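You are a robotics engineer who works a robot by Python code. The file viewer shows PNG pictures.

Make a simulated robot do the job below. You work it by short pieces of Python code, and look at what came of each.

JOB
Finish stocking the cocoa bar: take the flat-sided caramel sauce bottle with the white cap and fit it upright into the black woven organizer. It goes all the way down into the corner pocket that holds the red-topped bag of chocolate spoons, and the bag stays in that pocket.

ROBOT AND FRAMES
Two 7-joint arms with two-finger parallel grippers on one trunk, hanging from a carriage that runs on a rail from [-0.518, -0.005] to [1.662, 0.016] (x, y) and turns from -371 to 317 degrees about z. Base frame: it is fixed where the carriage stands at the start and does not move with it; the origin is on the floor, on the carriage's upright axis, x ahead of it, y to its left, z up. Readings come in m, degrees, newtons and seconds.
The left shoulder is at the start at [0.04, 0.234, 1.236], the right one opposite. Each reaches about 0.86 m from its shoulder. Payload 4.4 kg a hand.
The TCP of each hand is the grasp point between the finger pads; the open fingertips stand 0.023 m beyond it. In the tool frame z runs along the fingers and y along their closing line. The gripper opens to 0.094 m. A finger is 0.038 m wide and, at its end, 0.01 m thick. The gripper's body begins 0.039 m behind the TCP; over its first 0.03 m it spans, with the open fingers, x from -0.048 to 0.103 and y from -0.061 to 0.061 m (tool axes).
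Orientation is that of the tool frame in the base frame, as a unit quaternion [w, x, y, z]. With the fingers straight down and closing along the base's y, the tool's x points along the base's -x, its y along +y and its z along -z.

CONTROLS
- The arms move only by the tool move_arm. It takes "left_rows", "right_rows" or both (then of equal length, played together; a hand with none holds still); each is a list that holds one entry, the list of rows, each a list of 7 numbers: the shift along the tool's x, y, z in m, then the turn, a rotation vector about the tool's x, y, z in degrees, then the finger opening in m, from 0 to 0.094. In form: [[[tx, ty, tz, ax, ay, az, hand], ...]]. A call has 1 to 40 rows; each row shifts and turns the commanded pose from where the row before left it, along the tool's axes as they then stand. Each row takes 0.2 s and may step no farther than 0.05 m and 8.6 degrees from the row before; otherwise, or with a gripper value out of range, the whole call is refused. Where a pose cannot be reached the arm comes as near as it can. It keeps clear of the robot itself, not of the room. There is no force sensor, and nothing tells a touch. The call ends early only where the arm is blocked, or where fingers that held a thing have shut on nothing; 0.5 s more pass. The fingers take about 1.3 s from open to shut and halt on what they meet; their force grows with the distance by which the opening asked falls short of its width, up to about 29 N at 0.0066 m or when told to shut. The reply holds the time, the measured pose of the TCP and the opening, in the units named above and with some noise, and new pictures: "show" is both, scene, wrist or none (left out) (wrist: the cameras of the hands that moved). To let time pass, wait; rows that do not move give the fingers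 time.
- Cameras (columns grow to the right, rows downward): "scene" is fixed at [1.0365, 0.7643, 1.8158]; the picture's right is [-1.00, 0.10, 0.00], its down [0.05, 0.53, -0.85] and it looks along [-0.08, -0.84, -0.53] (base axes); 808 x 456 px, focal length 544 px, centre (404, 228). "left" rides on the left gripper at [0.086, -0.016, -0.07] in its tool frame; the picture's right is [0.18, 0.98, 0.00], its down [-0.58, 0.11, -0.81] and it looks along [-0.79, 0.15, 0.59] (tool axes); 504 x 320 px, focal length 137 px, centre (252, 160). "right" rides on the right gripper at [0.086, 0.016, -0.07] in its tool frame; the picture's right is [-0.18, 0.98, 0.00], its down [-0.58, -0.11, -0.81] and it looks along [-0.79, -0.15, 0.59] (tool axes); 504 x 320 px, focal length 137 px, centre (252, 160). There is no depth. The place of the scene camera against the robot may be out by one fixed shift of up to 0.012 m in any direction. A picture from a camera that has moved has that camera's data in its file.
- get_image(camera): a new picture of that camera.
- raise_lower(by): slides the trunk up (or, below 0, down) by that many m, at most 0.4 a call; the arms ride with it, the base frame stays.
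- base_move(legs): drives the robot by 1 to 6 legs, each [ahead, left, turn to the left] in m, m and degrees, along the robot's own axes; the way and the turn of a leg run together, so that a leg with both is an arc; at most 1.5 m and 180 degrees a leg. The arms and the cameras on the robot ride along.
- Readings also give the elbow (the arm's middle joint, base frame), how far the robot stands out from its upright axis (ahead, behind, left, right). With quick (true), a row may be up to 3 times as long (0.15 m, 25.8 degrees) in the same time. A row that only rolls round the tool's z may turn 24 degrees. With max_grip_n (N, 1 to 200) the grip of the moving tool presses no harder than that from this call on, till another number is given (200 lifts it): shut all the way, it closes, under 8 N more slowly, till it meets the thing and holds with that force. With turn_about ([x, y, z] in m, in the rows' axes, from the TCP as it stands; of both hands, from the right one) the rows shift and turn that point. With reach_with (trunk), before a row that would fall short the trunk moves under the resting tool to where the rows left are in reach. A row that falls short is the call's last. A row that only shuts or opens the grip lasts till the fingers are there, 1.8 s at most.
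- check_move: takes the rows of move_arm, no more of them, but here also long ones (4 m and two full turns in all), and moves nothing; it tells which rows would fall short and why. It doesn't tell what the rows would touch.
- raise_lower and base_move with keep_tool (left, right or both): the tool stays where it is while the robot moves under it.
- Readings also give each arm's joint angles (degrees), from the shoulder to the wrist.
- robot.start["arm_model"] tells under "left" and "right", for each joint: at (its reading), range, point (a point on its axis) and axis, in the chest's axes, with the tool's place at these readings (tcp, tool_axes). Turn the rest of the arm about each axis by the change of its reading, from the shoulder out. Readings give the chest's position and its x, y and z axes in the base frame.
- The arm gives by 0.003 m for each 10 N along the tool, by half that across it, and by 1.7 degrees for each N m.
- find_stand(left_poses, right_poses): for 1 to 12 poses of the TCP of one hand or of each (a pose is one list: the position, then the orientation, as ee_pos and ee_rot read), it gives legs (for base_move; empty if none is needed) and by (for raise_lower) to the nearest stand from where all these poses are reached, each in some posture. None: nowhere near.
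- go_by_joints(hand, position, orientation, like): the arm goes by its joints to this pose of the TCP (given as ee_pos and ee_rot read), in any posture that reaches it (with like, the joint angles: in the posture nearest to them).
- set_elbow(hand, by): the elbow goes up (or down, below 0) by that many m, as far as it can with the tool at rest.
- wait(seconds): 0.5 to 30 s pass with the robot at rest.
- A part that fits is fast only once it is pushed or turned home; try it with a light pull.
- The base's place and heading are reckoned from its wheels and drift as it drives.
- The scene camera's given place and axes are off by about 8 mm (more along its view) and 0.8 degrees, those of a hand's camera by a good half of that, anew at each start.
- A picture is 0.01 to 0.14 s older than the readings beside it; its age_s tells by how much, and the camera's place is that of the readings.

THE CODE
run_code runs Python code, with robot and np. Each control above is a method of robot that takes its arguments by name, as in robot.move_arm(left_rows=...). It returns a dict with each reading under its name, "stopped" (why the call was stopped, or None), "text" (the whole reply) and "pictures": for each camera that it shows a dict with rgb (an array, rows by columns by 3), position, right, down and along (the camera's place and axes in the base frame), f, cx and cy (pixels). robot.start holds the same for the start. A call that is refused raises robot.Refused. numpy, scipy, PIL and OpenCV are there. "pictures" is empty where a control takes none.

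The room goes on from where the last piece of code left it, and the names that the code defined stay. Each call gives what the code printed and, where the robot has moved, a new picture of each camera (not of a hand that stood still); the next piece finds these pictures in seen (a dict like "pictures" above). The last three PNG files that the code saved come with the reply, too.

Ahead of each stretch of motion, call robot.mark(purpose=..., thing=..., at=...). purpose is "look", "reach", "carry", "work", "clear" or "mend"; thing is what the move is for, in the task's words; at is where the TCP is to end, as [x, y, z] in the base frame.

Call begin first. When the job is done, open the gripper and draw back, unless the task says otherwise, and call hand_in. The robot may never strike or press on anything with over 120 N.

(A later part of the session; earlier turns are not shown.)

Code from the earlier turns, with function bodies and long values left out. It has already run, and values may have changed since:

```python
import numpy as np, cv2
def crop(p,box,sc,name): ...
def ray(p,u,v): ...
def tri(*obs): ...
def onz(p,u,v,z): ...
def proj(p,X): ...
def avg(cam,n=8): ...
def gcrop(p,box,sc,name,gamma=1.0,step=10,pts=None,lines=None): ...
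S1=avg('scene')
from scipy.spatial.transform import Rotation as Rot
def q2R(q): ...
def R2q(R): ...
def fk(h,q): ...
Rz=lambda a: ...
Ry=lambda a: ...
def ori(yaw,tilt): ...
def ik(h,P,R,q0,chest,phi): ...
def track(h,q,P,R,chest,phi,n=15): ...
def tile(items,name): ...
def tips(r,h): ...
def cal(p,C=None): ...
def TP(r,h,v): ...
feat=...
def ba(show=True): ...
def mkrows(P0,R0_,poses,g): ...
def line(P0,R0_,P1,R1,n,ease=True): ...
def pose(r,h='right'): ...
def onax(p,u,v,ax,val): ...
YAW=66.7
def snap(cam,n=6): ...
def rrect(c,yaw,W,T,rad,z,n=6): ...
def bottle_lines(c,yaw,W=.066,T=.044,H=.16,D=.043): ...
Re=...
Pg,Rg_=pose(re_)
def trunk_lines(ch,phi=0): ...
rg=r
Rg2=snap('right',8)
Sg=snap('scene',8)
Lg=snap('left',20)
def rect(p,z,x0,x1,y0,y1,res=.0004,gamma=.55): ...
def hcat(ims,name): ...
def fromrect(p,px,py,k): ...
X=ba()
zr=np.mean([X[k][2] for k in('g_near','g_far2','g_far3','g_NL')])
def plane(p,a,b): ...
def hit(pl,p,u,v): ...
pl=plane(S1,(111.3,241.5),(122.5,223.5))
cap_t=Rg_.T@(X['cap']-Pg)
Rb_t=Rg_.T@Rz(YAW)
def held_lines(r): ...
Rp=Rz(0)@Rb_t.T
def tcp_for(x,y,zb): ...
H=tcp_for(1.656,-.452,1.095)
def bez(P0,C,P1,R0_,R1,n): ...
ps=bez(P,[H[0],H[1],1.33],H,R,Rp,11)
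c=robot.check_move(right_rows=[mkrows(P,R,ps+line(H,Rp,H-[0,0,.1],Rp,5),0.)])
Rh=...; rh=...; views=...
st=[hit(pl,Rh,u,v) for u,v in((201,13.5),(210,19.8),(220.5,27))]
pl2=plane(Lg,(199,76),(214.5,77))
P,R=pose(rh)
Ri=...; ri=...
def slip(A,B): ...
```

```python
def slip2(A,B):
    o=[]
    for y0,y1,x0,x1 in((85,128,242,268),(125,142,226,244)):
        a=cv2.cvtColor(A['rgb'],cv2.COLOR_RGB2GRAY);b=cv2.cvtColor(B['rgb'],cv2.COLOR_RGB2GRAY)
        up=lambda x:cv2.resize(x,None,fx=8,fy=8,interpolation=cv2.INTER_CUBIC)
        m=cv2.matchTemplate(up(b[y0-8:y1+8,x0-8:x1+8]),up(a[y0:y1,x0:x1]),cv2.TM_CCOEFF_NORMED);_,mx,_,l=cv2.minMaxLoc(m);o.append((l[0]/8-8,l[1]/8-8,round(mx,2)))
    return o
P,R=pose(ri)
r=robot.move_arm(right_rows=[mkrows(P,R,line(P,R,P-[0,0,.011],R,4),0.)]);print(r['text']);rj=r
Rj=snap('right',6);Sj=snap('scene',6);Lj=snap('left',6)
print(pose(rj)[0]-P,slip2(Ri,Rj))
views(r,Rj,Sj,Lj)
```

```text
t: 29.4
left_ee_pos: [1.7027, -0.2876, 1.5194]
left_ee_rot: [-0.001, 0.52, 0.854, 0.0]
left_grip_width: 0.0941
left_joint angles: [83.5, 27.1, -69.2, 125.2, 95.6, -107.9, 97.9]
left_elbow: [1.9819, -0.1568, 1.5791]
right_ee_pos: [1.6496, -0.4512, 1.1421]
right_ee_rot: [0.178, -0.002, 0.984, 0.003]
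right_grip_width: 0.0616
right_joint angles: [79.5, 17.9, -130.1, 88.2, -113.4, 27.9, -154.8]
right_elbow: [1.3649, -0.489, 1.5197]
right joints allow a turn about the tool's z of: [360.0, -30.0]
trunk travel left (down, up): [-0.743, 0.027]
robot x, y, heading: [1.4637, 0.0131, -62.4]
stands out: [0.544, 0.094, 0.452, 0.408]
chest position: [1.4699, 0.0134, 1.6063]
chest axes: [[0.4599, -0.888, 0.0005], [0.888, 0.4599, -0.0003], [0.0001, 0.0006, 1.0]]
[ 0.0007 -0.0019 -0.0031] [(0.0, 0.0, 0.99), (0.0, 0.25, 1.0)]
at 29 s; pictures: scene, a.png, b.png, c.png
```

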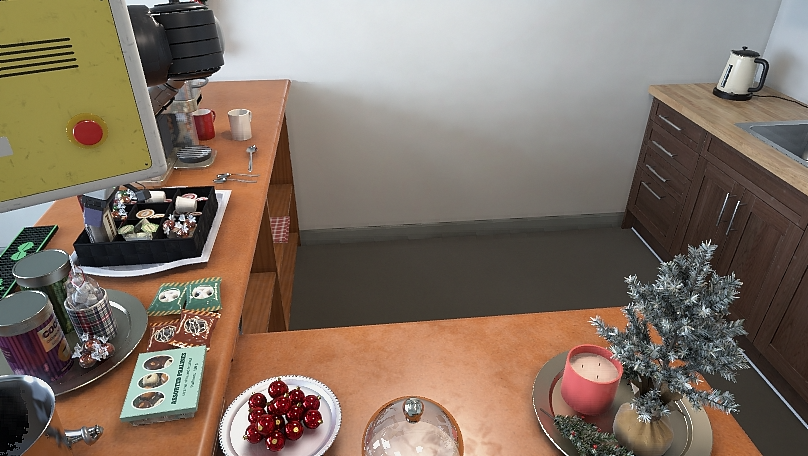

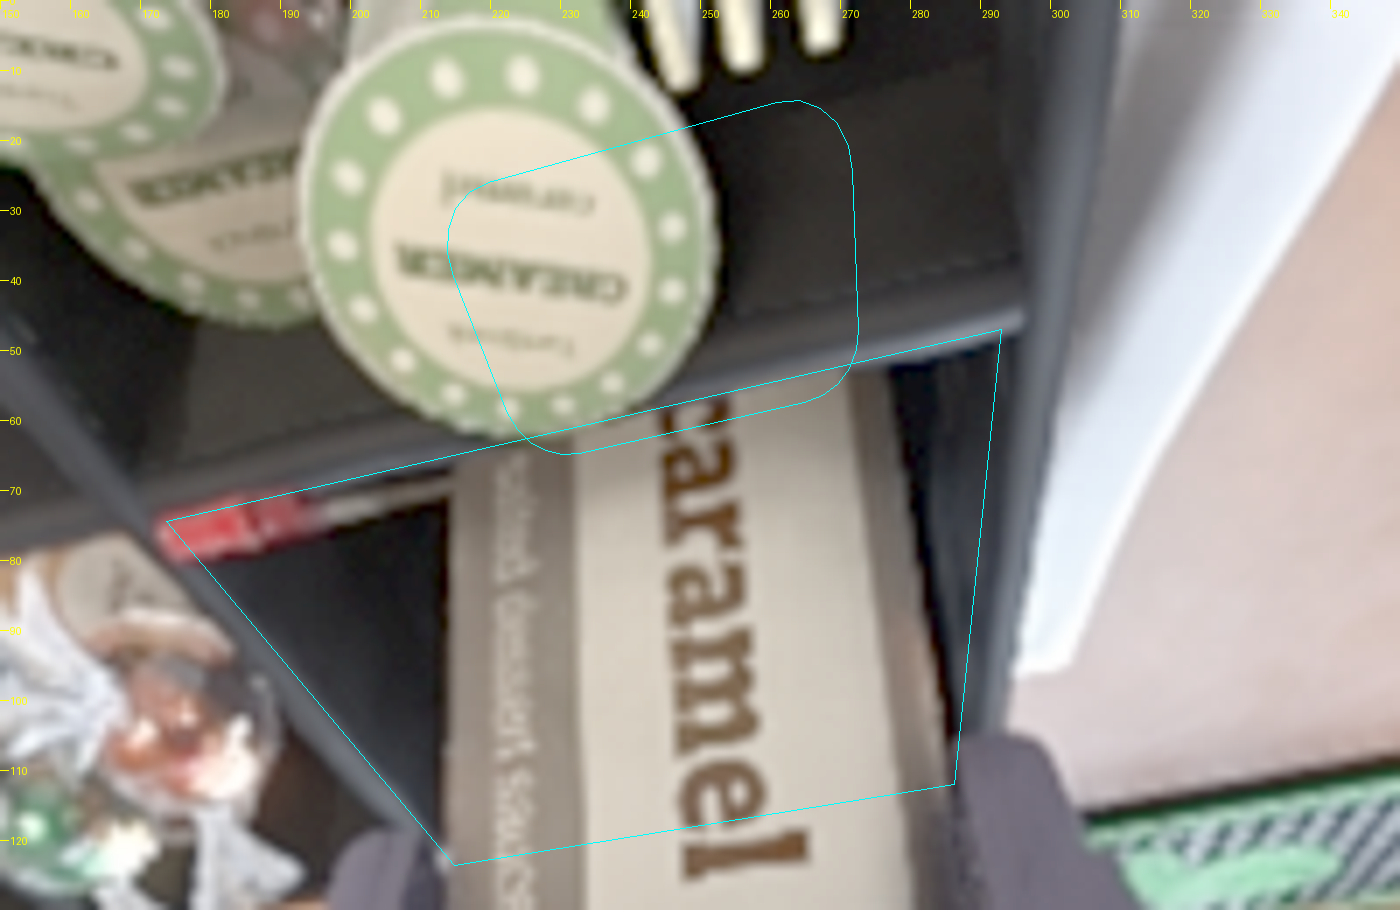

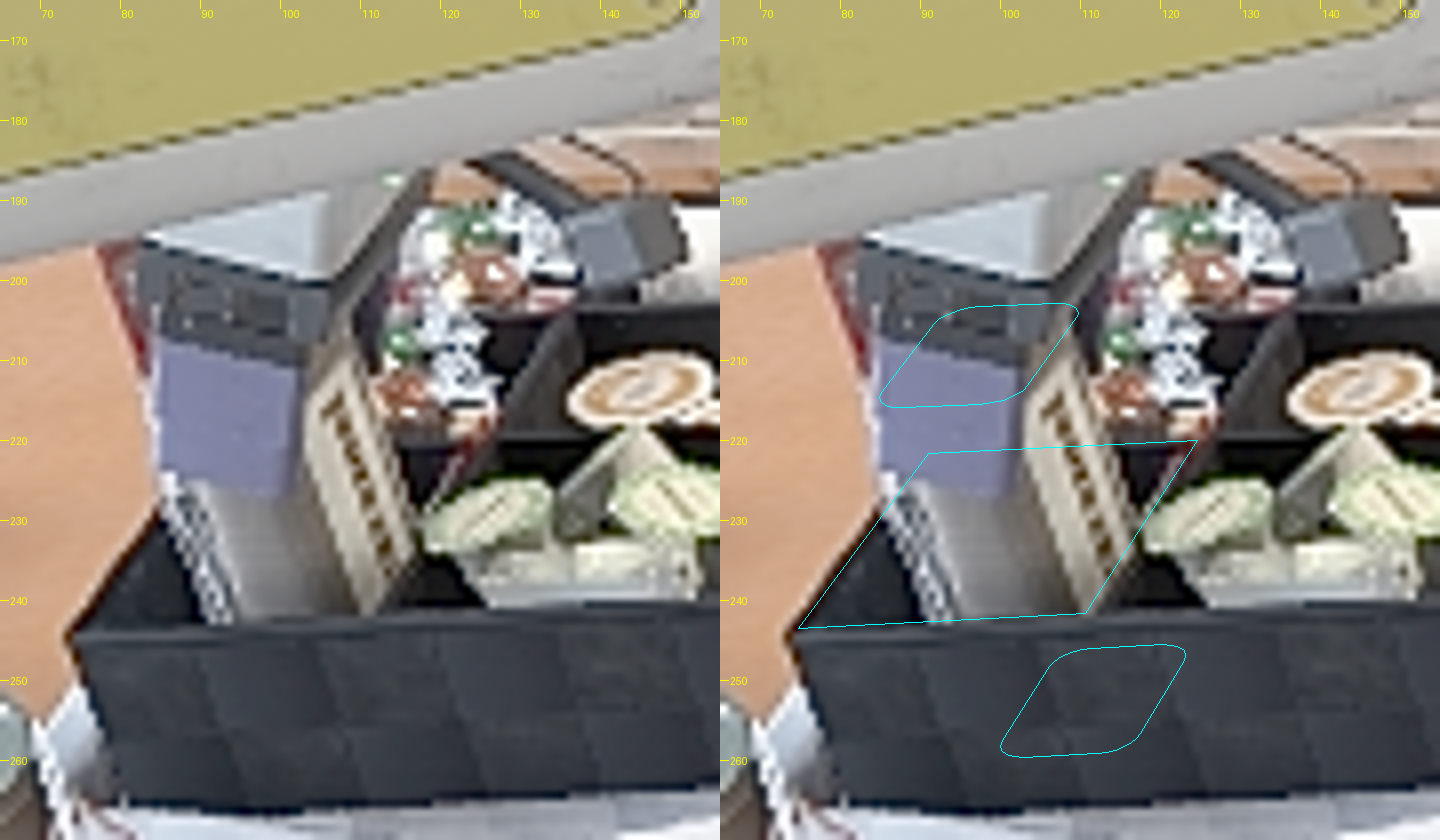

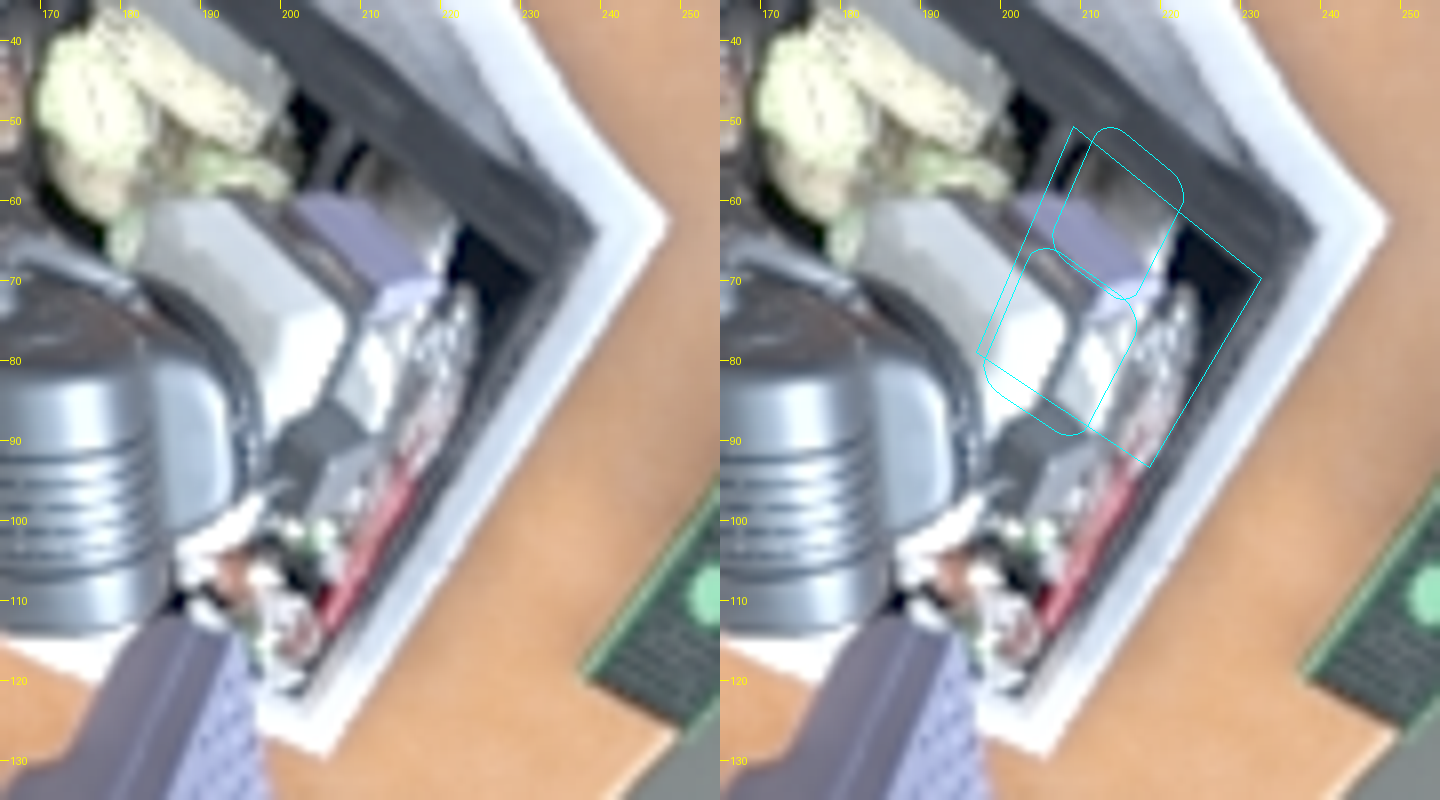

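```python
def dark(p,lo,hi,blur=0.7):
    q=dict(p);a=cv2.GaussianBlur(p['rgb'].astype(np.float32),(0,0),blur);q['rgb']=np.clip((a-lo)/(hi-lo)*255,0,255).astype(np.uint8);return q
print(Rh['rgb'][8,225:290:3].mean(1),Rh['rgb'][35,190:220:2].mean(1),Lg['rgb'][55:88:2,209].mean(1))
fl=lambda z:np.array([[1.631,-.409,z],[1.715,-.409,z],[1.715,-.513,z],[1.631,-.513,z],[1.631,-.409,z]])
tile([(dark(Rh,0,28),(170,0,300,85),6),(dark(Rh,0,28),(170,0,300,85),6,dict(lines=[proj(cal(Rh),fl(z)) for z in(1.011,1.0)]))],'a.png')
tile([(dark(Lg,0,35),(190,42,245,100),13),(dark(Lg,0,35),(190,42,245,100),13,dict(lines=[proj(cal(Lg),fl(z)) for z in(1.011,1.0)]))],'b.png')
tile([(Rg2,(120,0,240,90),6,dict(gamma=.5)),(Rj,(0,0,200,150),4,dict(gamma=.5))],'c.png')
```

```text
[ 4.      4.3333  4.      4.      3.3333  4.3333  3.3333  4.3333  4.3333
  5.3333  5.3333  5.3333  6.3333  6.3333  7.      6.6667  6.6667  7.3333
 14.3333 19.6667 45.     51.6667] [32.3333 40.6667 25.     13.6667 12.     11.     12.      6.6667  5.6667
  5.6667  3.6667  2.3333  2.6667 25.3333 97.6667] [12.     14.     14.     14.6667 13.3333 12.6667 11.3333 10.      9.
  8.     43.     61.6667  3.      8.     10.     11.3333 11.3333]
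at 29 s; pictures: a.png, b.png, c.png
```

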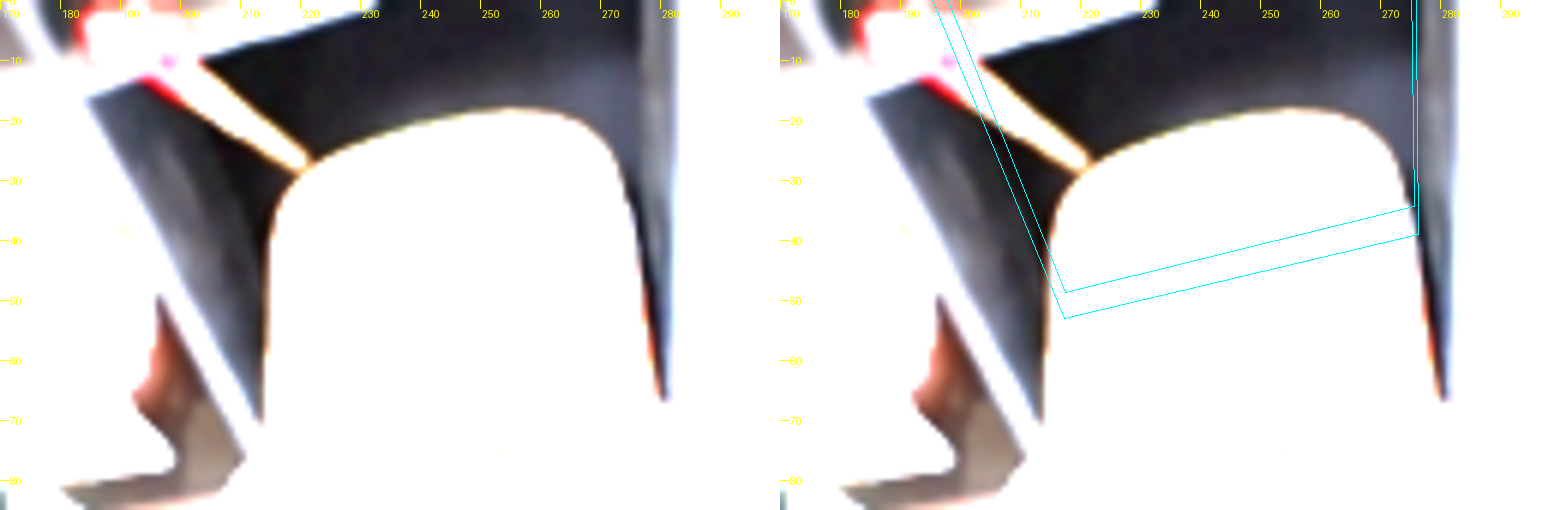

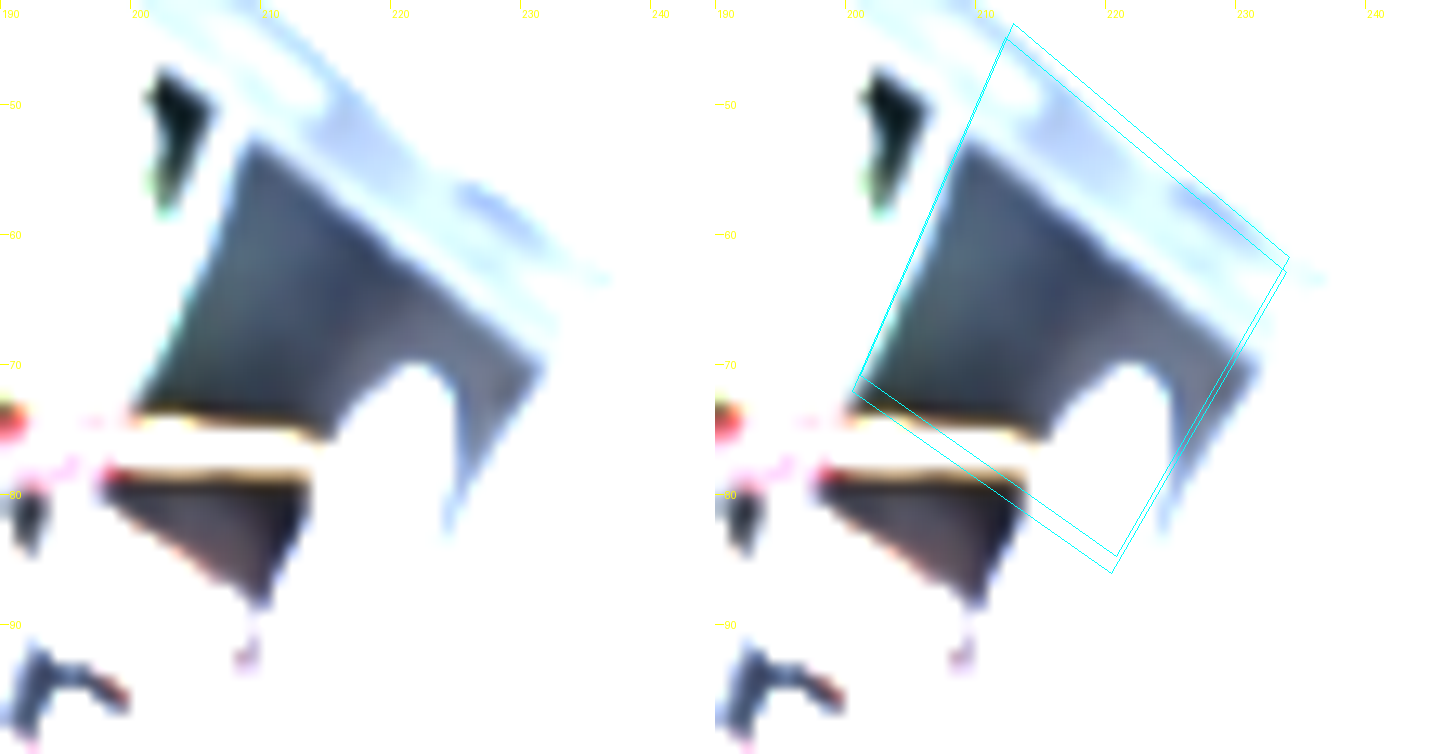

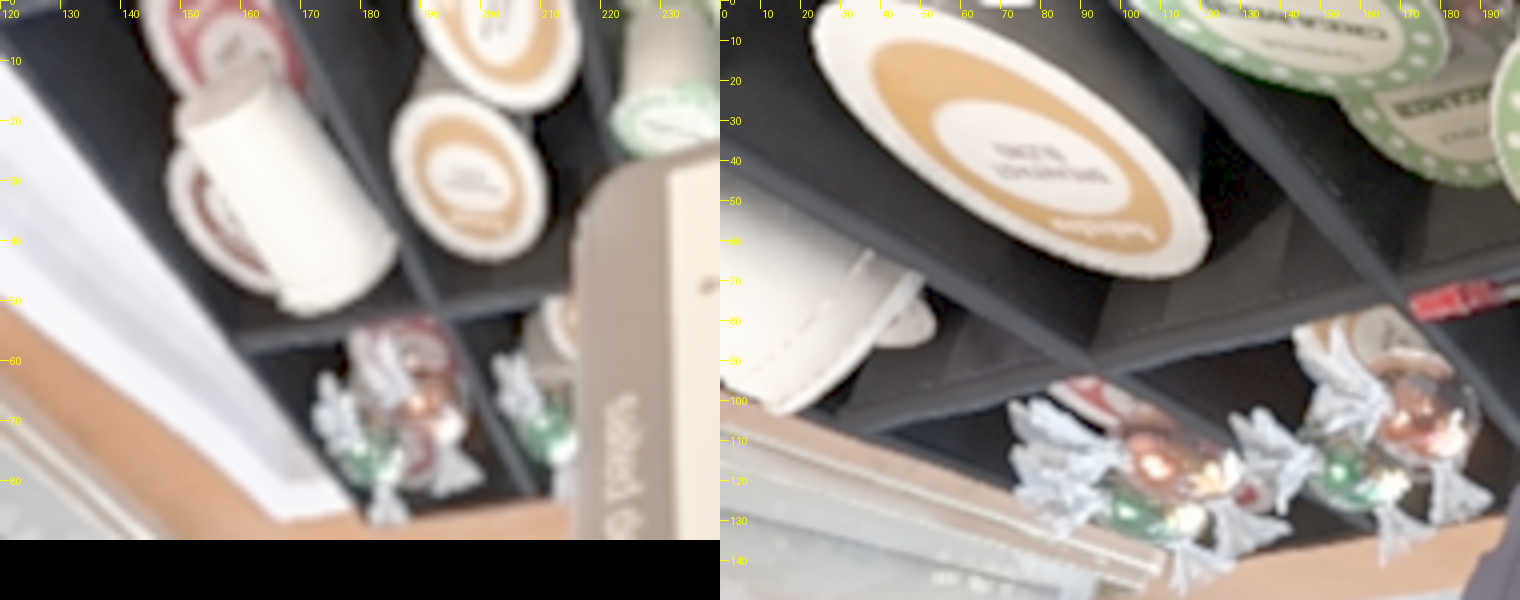

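```python
print('kcup lid',tri((cal(Rj),84,39),(cal(Rg2),199,30.5),*[(cal(p),u,v) for p,u,v in feat['kcup'][:2]]))
print('kcup lid hand only',tri((cal(Rj),84,39),(cal(Rg2),199,30.5),*[(cal(p),u,v) for p,u,v in feat['kcup'][:1]]))
print('top creamer',tri((cal(Rj),223.5,37.5),*[(cal(p),u,v) for p,u,v in feat['tag']]))
print('divider edge',onax(cal(Rj),280,11,0,1.627))
for u,v in((120,242.3),(120,254.5),(120,265.5),(150,264)):print('outer wall',onax(cal(S1),u,v,1,-.405))
hcat([rect(p,1.042,1.52,1.66,-.68,-.40,res=.0003) for p in(Lg,Rg2,Rj)],'a.png')
hcat([rect(p,1.078,1.52,1.66,-.70,-.52,res=.0003) for p in(Lg,Rg2,S1)],'b.png')
ln=[np.array([[1.627,-.409,z],[1.627,-.60,z]]) for z in(1.07,1.011,1.0)]
gcrop(dark(Rj,0,40),(80,0,320,110),6,'c.png',lines=[proj(cal(Rj),l) for l in ln])
```

```text
kcup lid (array([ 1.6011, -0.5729,  1.0531]), [0.0027, 0.0012, 0.003, 0.0014])
kcup lid hand only (array([ 1.6016, -0.5727,  1.053 ]), [0.0025, 0.0009, 0.0032])
top creamer (array([ 1.6094, -0.4596,  1.0748]), [0.0016, 0.0013, 0.0014])
divider edge [ 1.627  -0.4156  1.0332]
outer wall [ 1.6073 -0.405   1.0705]
outer wall [ 1.6167 -0.405   1.0348]
outer wall [ 1.6255 -0.405   1.0017]
outer wall [ 1.5528 -0.405   1.0012]
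at 29 s; pictures: a.png, b.png, c.png
```

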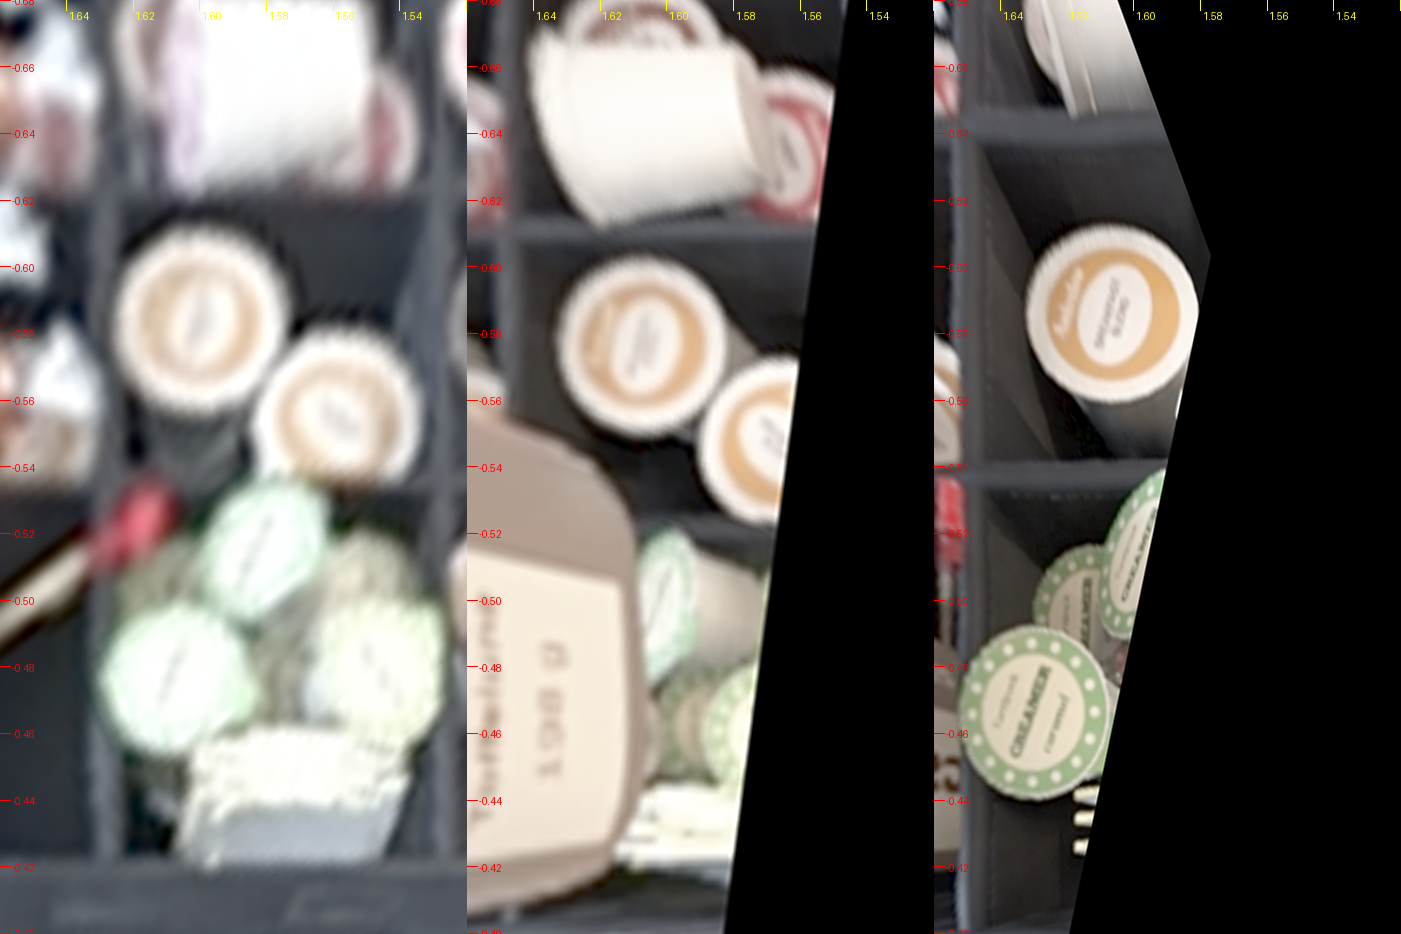

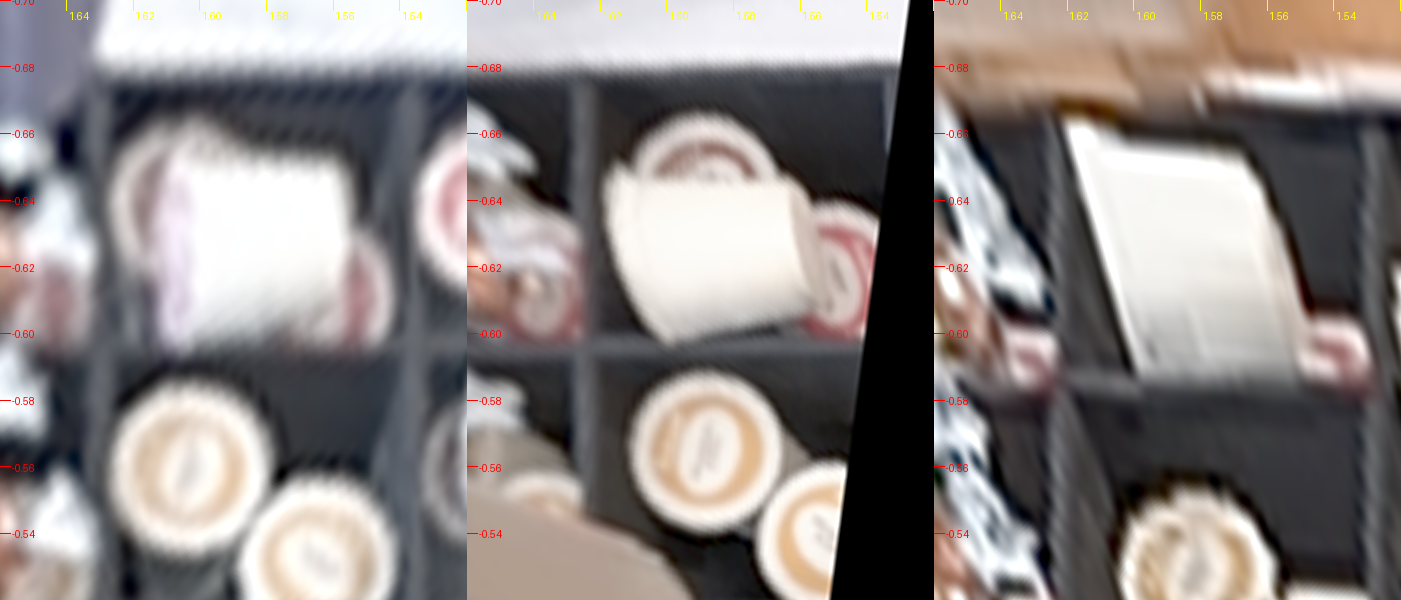

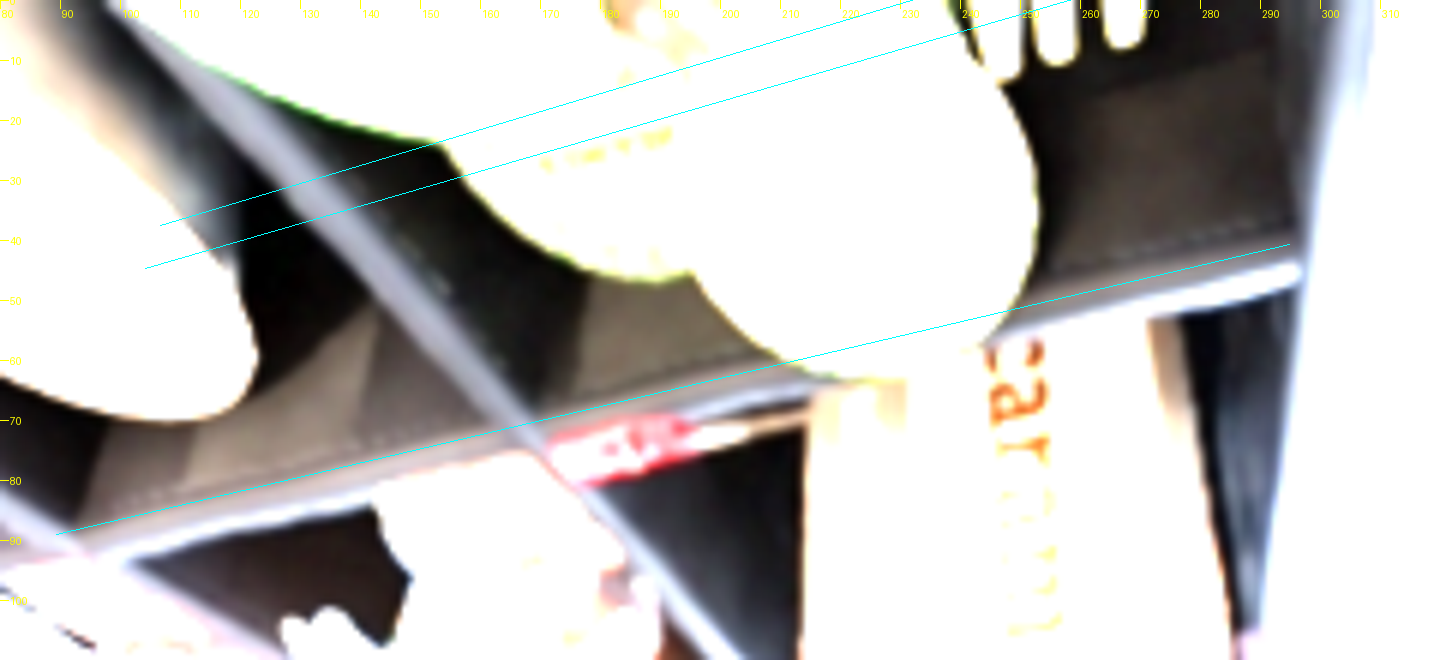

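```python
P,R=pose(rj);R=pose(ri)[1]
E=np.array([1.545,-.451,1.31])
robot.mark(purpose='clear',thing='caramel sauce bottle',at=E.tolist())
rows=mkrows(P,R,[(P+[0,0,.007],R)],0.)+[[0,0,0,0,0,0,.082]]
ps=bez(P,P-R[:,2]*.11,E,R,R,9)
rows+=mkrows(P,R,ps,[.082,.082,.082]+[.094]*6)
c=robot.check_move(right_rows=[rows]);print(c['text'])
if 'every row' in c['text']:
    r=robot.move_arm(right_rows=[rows]);print(r['text']);rk=r
    Rk=snap('right',8);Sk=snap('scene',8);Lk=snap('left',8)
    capf=pose(rj)[0]+pose(rj)[1]@cap_t;print(capf)
    bl=bottle_lines(capf,0,W=.062,T=.042)[:1]
    gcrop(Rk,(150,0,350,130),7,'a.png',.6,lines=[proj(cal(Rk),l) for l in bl])
    tile([(Sg,(60,175,235,285),4.5,dict(gamma=.6)),(Sk,(60,175,235,285),4.5,dict(gamma=.6,lines=[proj(cal(Sk),l) for l in bl]))],'b.png')
    tile([(Lg,(165,35,255,135),8,dict(gamma=.6)),(Lk,(165,35,255,135),8,dict(gamma=.6,lines=[proj(cal(Lk),l) for l in bl]))],'c.png')
```

```text
every row is in reach
t: 32.4
left_ee_pos: [1.7029, -0.2871, 1.5196]
left_ee_rot: [-0.001, 0.52, 0.854, 0.0]
left_grip_width: 0.0941
left_joint angles: [83.5, 27.1, -69.1, 125.2, 95.7, -108.0, 97.9]
left_elbow: [1.9832, -0.1557, 1.5808]
right_ee_pos: [1.5433, -0.4498, 1.3086]
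right_ee_rot: [0.173, -0.001, 0.985, 0.001]
right_grip_width: 0.094
right_joint angles: [102.3, 38.9, -132.5, 119.6, -108.9, 36.5, -156.0]
right_elbow: [1.2264, -0.4978, 1.6499]
right joints allow a turn about the tool's z of: [350.0, -20.0]
trunk travel left (down, up): [-0.743, 0.027]
robot x, y, heading: [1.4637, 0.0131, -62.4]
stands out: [0.508, 0.094, 0.452, 0.533]
chest position: [1.4701, 0.0138, 1.606]
chest axes: [[0.46, -0.8879, 0.0], [0.8879, 0.46, 0.0001], [-0.0001, 0.0, 1.0]]
[ 1.6572 -0.4525  1.1714]
at 32 s; pictures: scene, right, a.png, b.png, c.png
```

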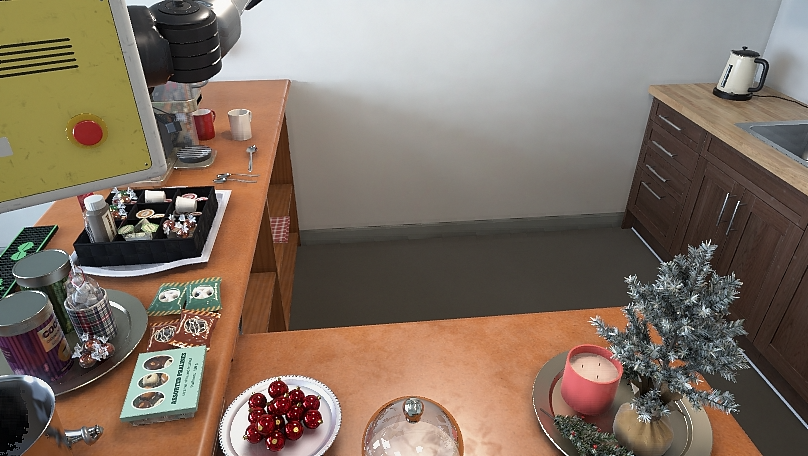

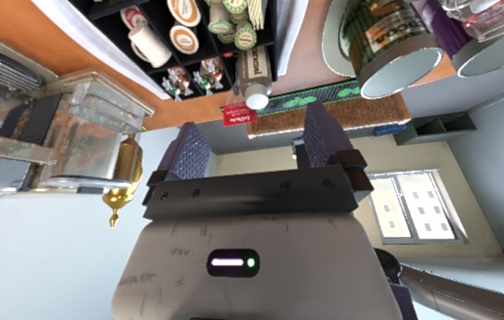

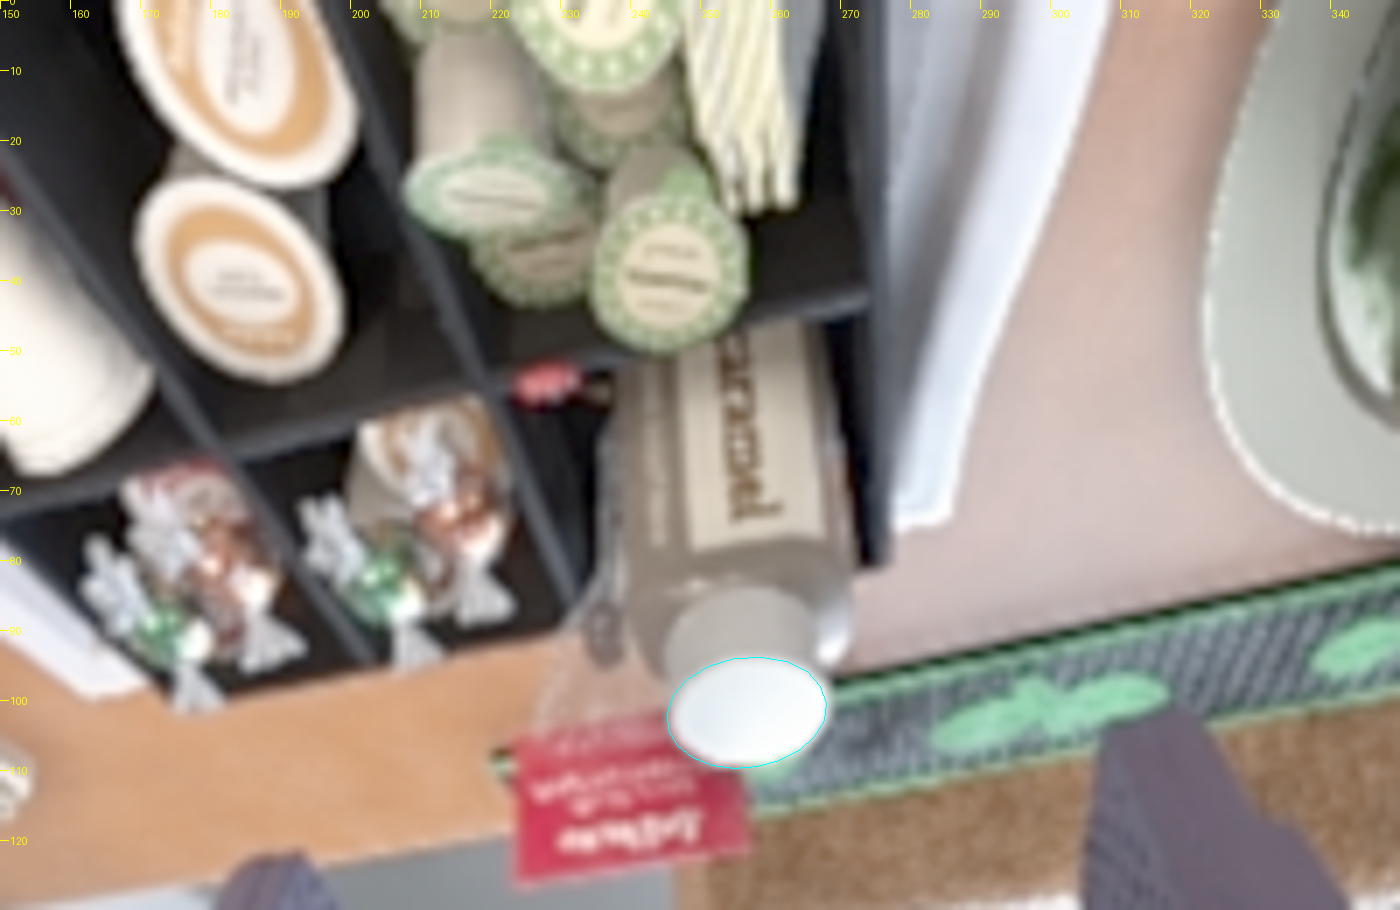

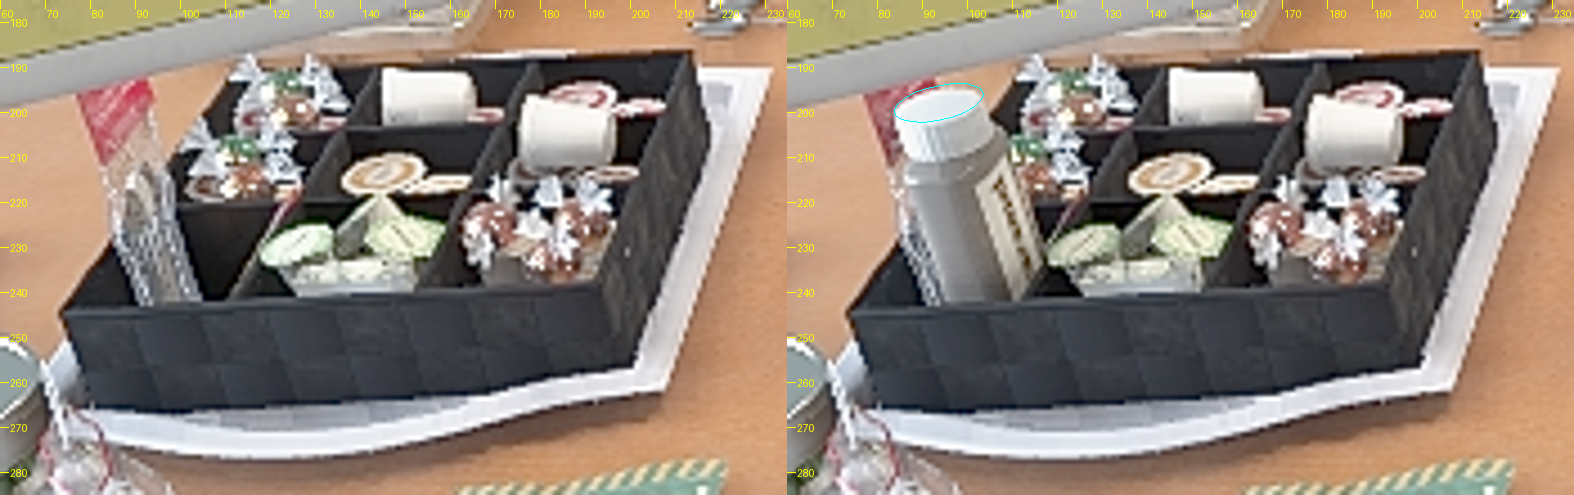

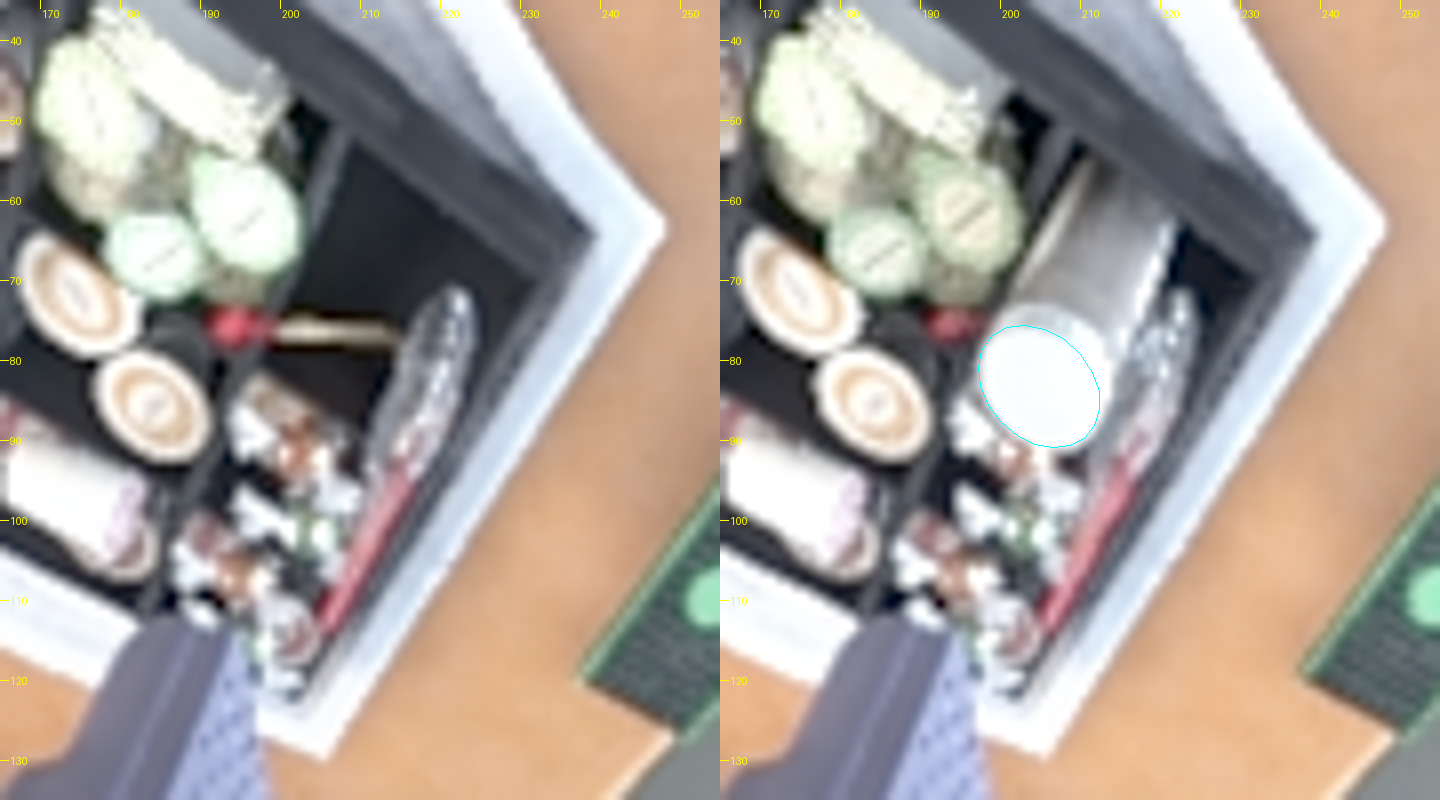

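Request:
hand_in()

```text
Handed in.
```

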